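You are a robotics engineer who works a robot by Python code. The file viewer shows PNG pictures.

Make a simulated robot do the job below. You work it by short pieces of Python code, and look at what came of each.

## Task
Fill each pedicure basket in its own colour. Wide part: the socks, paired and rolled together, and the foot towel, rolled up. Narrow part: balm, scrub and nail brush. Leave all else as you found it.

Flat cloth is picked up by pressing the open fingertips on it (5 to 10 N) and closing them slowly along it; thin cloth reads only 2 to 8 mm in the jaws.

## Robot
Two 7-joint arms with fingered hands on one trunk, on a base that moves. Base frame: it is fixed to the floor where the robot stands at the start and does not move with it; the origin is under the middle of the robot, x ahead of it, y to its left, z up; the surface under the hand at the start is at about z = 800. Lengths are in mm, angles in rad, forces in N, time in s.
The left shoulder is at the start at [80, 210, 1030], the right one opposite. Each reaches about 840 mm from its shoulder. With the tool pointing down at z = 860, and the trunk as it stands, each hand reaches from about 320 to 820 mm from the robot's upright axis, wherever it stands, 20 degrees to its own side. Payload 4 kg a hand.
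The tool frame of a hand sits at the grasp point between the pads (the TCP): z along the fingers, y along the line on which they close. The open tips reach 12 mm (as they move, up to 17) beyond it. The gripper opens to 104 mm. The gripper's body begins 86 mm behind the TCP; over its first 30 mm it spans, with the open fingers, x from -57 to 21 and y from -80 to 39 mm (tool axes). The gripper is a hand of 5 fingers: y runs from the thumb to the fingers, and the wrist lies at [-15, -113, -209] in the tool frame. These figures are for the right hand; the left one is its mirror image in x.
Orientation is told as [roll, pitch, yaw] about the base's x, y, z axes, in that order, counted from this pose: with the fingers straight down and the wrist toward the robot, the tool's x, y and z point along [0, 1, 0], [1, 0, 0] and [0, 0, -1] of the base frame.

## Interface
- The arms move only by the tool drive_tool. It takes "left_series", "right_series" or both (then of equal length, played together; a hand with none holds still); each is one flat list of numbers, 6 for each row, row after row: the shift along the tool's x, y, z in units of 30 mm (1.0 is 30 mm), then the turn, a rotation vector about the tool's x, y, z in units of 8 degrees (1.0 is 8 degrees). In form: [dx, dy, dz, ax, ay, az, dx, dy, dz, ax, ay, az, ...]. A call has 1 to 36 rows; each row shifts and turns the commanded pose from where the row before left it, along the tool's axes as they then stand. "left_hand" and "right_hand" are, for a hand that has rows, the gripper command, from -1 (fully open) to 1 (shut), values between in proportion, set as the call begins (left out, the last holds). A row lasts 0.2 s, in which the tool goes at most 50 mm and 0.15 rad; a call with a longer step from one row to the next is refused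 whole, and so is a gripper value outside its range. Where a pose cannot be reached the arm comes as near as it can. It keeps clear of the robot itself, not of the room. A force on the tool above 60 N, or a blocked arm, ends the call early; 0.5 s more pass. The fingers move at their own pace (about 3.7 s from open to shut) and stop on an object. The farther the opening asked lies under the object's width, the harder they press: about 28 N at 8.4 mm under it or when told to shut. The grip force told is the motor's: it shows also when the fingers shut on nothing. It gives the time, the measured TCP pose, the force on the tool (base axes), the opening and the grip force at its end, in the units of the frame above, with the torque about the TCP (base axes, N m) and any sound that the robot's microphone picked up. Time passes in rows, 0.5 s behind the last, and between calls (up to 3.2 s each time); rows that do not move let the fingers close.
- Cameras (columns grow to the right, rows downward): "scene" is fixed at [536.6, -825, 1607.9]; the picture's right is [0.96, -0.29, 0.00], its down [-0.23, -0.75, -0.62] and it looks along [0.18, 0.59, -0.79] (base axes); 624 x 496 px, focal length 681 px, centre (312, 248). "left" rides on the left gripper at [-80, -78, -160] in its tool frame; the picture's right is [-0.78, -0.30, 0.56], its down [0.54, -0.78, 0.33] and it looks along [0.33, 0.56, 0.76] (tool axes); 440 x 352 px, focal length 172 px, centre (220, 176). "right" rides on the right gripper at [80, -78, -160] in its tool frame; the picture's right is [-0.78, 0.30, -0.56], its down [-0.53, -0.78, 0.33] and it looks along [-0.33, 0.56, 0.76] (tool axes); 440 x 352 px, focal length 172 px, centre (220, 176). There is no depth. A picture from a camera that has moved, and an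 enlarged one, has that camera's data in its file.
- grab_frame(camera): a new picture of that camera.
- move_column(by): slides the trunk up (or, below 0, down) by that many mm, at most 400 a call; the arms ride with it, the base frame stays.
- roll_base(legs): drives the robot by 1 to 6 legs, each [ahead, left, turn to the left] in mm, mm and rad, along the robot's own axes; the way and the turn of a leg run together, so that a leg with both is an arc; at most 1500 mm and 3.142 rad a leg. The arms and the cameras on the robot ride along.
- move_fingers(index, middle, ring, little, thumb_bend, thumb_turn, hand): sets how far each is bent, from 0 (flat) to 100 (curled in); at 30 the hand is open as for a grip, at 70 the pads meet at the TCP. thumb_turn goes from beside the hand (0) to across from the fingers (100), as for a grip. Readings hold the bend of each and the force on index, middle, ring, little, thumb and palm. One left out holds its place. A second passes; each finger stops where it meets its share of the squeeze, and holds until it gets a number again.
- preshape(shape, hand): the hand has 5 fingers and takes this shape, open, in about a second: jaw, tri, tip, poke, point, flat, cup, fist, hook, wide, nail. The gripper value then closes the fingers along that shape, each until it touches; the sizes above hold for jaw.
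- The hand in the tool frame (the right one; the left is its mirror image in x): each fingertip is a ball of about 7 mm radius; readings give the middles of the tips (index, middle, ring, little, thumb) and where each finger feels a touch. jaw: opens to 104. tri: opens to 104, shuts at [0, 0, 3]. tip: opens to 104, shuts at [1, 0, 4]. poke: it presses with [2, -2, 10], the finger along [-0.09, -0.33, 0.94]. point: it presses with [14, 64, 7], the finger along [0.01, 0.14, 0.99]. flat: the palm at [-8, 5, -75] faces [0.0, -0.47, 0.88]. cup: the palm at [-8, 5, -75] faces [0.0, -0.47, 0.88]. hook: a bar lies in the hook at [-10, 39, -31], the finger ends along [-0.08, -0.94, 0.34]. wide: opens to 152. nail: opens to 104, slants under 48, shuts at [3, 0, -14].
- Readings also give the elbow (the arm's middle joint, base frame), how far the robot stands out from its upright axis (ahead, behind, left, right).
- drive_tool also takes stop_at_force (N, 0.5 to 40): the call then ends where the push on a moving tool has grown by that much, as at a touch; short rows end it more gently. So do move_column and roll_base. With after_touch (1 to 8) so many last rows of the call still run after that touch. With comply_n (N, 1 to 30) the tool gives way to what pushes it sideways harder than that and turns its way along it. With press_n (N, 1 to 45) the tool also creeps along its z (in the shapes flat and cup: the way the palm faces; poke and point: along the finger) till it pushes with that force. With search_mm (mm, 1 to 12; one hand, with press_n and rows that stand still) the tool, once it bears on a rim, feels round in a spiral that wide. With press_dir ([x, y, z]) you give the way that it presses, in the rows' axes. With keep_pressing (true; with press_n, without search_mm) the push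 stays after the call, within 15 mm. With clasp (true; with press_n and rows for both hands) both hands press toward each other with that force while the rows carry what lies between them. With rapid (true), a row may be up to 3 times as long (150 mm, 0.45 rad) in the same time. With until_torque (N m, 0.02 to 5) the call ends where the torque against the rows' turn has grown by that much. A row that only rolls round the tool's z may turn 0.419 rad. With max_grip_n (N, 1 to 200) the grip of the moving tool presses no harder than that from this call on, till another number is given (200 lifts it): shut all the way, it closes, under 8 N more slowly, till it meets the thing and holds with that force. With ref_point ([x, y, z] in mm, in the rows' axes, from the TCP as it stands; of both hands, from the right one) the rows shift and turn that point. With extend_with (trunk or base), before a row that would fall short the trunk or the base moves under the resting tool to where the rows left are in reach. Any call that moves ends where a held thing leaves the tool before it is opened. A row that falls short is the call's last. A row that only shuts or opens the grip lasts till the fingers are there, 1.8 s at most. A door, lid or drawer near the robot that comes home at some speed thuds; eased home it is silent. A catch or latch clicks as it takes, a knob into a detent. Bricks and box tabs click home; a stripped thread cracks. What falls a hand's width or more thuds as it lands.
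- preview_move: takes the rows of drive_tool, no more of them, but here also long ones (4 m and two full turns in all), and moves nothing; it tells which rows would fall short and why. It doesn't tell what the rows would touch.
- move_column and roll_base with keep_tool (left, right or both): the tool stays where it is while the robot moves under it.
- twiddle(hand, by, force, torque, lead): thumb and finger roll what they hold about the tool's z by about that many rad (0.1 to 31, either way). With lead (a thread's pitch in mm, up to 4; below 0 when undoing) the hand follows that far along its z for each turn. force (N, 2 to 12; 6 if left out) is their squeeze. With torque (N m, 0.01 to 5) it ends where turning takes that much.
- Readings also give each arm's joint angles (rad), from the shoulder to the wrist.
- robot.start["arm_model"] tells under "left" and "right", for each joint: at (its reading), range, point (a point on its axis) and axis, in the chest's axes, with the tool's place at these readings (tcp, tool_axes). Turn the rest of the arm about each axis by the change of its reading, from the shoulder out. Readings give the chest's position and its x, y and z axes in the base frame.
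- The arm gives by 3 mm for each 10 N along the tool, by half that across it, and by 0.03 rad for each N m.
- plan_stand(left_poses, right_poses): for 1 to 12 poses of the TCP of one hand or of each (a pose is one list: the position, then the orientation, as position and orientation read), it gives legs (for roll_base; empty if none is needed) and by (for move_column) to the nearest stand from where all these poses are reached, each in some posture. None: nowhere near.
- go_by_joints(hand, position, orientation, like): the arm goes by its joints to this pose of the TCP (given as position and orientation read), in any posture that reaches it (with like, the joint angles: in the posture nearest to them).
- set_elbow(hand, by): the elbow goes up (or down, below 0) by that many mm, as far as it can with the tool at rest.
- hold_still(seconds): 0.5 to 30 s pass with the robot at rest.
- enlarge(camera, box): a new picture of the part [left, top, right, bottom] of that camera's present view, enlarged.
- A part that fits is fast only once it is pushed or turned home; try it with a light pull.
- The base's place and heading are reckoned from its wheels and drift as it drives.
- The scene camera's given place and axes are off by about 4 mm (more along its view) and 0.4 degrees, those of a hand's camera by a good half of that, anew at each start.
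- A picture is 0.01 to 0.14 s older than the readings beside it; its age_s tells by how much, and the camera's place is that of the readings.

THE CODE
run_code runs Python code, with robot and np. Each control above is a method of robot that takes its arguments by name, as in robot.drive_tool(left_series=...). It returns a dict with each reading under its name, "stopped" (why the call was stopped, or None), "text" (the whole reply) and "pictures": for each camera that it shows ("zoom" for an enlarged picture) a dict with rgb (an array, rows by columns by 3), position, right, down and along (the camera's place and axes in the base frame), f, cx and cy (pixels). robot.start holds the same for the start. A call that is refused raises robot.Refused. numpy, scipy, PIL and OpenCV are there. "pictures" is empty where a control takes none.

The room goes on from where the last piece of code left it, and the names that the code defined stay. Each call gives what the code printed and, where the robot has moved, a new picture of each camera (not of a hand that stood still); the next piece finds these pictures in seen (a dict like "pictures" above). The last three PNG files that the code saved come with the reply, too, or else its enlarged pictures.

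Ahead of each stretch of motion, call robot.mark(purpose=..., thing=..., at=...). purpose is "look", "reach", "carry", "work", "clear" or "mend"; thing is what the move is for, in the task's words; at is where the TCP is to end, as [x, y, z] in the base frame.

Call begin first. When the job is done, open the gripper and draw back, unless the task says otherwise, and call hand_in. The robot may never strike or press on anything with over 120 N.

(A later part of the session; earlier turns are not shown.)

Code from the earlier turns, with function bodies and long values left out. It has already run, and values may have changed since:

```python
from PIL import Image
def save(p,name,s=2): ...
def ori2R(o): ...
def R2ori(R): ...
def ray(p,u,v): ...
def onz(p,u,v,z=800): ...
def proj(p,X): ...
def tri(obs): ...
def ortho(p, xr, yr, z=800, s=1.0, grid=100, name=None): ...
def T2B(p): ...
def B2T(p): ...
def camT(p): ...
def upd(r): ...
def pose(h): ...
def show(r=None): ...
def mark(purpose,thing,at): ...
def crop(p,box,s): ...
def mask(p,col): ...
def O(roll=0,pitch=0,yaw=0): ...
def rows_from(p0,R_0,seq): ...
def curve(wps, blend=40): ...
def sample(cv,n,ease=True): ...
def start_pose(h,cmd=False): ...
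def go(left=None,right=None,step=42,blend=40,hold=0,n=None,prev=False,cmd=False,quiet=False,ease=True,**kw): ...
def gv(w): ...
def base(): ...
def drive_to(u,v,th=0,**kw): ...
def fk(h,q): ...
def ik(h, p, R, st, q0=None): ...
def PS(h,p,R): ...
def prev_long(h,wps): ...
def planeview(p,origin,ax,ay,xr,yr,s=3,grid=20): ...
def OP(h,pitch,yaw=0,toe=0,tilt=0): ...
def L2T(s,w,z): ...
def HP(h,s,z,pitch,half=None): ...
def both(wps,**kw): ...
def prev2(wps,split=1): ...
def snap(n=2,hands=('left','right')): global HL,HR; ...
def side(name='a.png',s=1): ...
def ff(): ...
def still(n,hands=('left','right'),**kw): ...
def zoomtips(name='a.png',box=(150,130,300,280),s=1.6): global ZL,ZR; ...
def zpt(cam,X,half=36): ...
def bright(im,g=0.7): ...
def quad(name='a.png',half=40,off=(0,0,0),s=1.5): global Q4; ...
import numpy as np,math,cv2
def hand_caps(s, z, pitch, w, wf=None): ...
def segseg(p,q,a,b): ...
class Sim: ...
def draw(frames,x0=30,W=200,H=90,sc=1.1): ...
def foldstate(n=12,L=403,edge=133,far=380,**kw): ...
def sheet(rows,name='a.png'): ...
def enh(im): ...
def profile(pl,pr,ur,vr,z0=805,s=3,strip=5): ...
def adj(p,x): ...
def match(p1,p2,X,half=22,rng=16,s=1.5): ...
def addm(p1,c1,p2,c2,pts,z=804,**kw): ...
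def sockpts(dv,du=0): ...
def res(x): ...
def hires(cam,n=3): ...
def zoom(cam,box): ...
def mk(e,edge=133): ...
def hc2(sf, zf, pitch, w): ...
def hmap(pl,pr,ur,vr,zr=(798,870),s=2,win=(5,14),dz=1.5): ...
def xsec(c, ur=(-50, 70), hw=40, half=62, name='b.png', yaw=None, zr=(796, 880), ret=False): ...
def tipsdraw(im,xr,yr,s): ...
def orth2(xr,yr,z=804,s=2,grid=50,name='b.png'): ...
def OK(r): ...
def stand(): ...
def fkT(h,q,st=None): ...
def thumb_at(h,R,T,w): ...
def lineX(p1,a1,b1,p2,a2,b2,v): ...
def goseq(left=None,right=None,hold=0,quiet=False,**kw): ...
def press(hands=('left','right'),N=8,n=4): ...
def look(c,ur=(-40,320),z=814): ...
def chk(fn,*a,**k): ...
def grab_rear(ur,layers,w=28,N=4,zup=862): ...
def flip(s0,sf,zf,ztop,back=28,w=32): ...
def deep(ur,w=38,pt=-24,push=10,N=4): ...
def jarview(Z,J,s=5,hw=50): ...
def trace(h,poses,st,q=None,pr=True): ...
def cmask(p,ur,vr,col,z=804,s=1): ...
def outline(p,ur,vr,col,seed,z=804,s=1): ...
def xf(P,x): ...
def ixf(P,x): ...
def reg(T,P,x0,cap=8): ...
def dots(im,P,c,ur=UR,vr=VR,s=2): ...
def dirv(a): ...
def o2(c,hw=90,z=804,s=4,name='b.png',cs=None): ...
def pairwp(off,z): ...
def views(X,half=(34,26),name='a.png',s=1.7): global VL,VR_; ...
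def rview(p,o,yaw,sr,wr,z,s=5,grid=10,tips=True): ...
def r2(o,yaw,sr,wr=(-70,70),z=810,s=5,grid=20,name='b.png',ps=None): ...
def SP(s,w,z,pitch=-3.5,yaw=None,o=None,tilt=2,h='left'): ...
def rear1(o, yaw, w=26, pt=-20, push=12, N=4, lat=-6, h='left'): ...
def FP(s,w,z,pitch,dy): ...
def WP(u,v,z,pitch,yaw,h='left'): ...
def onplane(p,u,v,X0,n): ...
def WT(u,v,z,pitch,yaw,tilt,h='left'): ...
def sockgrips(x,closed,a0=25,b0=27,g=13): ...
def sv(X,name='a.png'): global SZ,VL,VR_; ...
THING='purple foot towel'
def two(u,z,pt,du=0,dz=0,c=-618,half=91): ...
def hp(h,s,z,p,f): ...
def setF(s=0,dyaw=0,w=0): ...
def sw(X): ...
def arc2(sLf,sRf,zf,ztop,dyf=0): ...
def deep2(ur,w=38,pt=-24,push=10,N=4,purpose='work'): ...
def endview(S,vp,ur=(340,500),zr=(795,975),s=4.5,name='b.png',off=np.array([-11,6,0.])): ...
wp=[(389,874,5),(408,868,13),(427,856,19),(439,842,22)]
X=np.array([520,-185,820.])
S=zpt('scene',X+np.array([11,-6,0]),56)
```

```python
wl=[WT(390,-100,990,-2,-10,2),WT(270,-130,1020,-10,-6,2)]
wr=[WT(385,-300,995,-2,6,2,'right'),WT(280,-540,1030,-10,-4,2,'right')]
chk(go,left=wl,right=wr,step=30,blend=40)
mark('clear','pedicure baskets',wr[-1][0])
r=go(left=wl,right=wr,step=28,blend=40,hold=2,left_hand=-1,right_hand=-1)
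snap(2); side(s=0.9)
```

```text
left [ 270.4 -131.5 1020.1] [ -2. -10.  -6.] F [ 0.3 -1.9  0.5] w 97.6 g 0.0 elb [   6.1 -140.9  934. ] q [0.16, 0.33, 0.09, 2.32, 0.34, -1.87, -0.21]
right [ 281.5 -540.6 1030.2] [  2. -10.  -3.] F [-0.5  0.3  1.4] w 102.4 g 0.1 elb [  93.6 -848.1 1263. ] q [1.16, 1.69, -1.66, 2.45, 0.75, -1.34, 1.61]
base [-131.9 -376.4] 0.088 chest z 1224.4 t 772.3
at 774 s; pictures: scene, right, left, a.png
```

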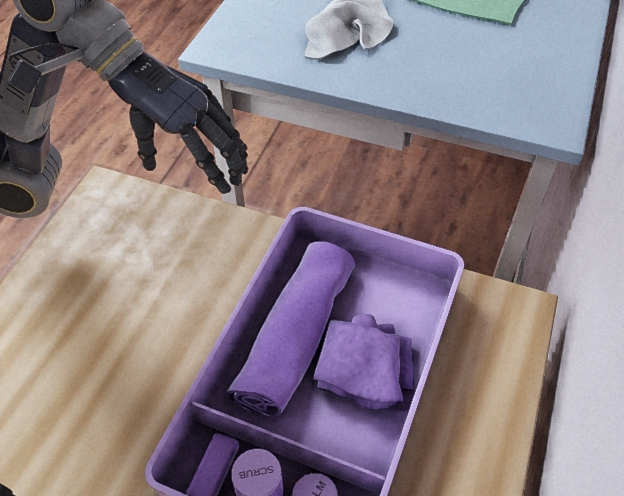

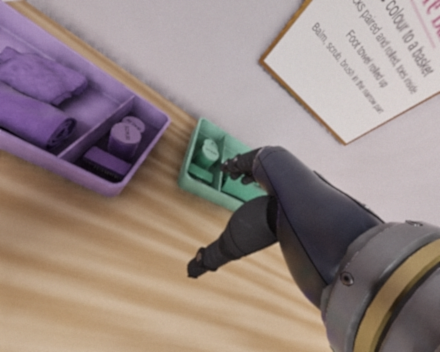

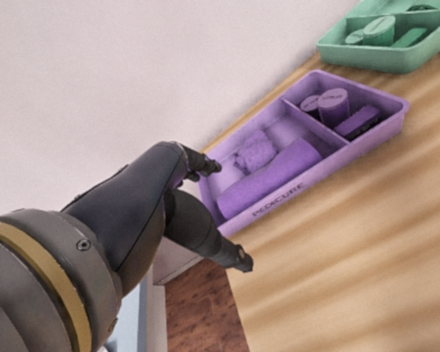

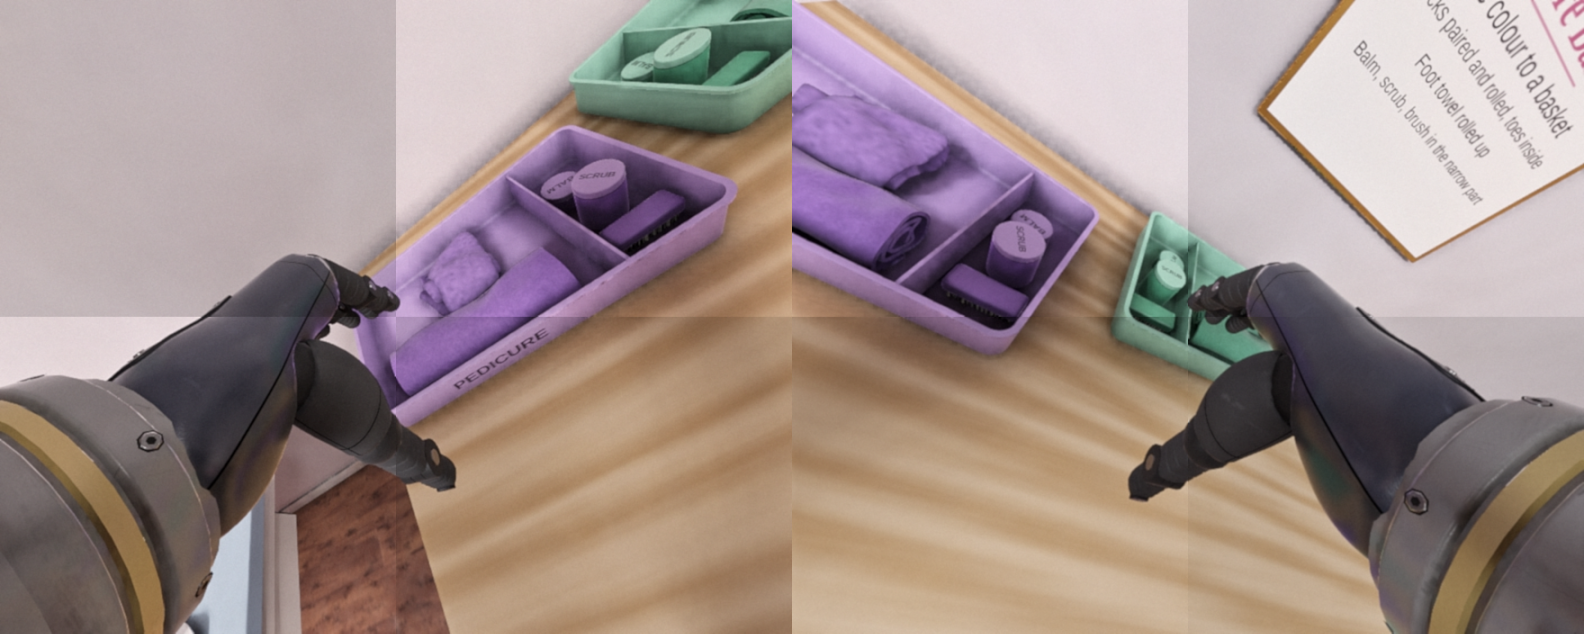

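```python
A=zoom('right',[0,20,180,200]); B=zoom('right',[160,100,290,230]); C=zoom('left',[310,0,440,104])
Image.fromarray(cv2.resize(bright(np.hstack([A['rgb'],B['rgb'],C['rgb']])),None,fx=1.35,fy=1.35,interpolation=cv2.INTER_CUBIC)).save('a.png')
S=zoom('scene',[120,196,496,496]); Image.fromarray(cv2.resize(S['rgb'],None,fx=1.5,fy=1.5,interpolation=cv2.INTER_CUBIC)).save('b.png')
```

```text
at 778 s; pictures: a.png, b.png
```

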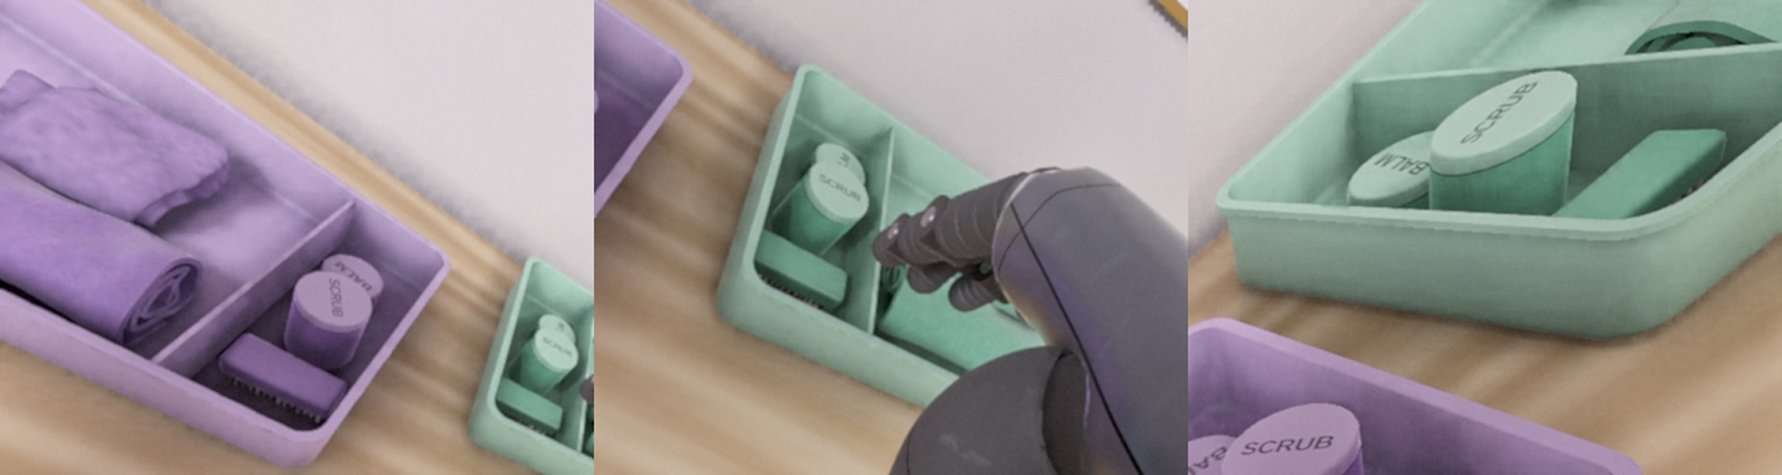

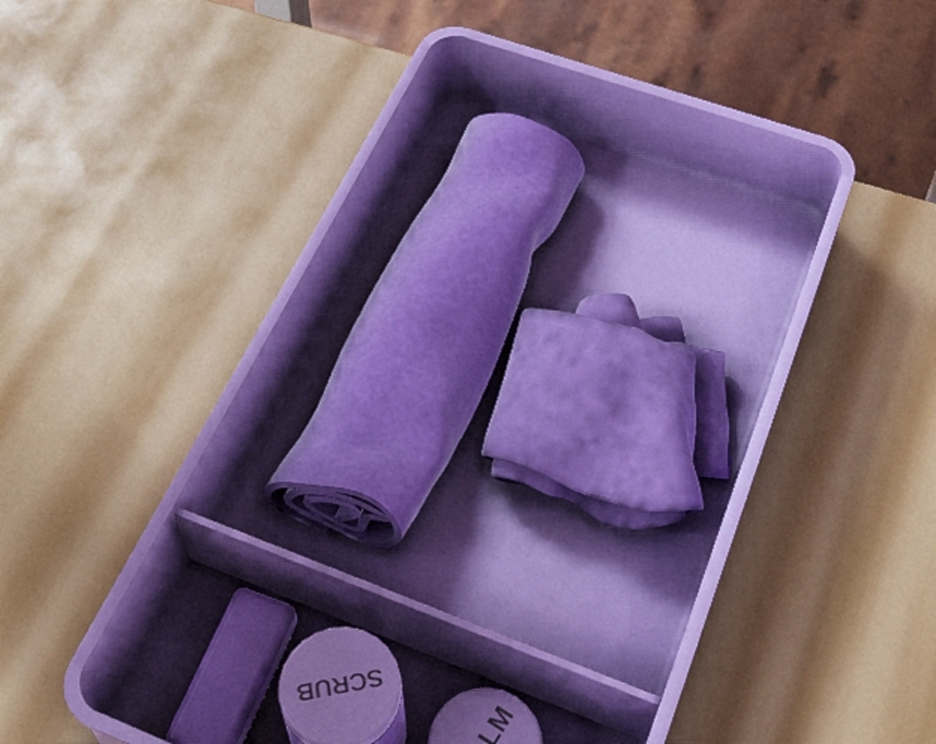

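Request:
hand_in()

```text
Handed in.
```

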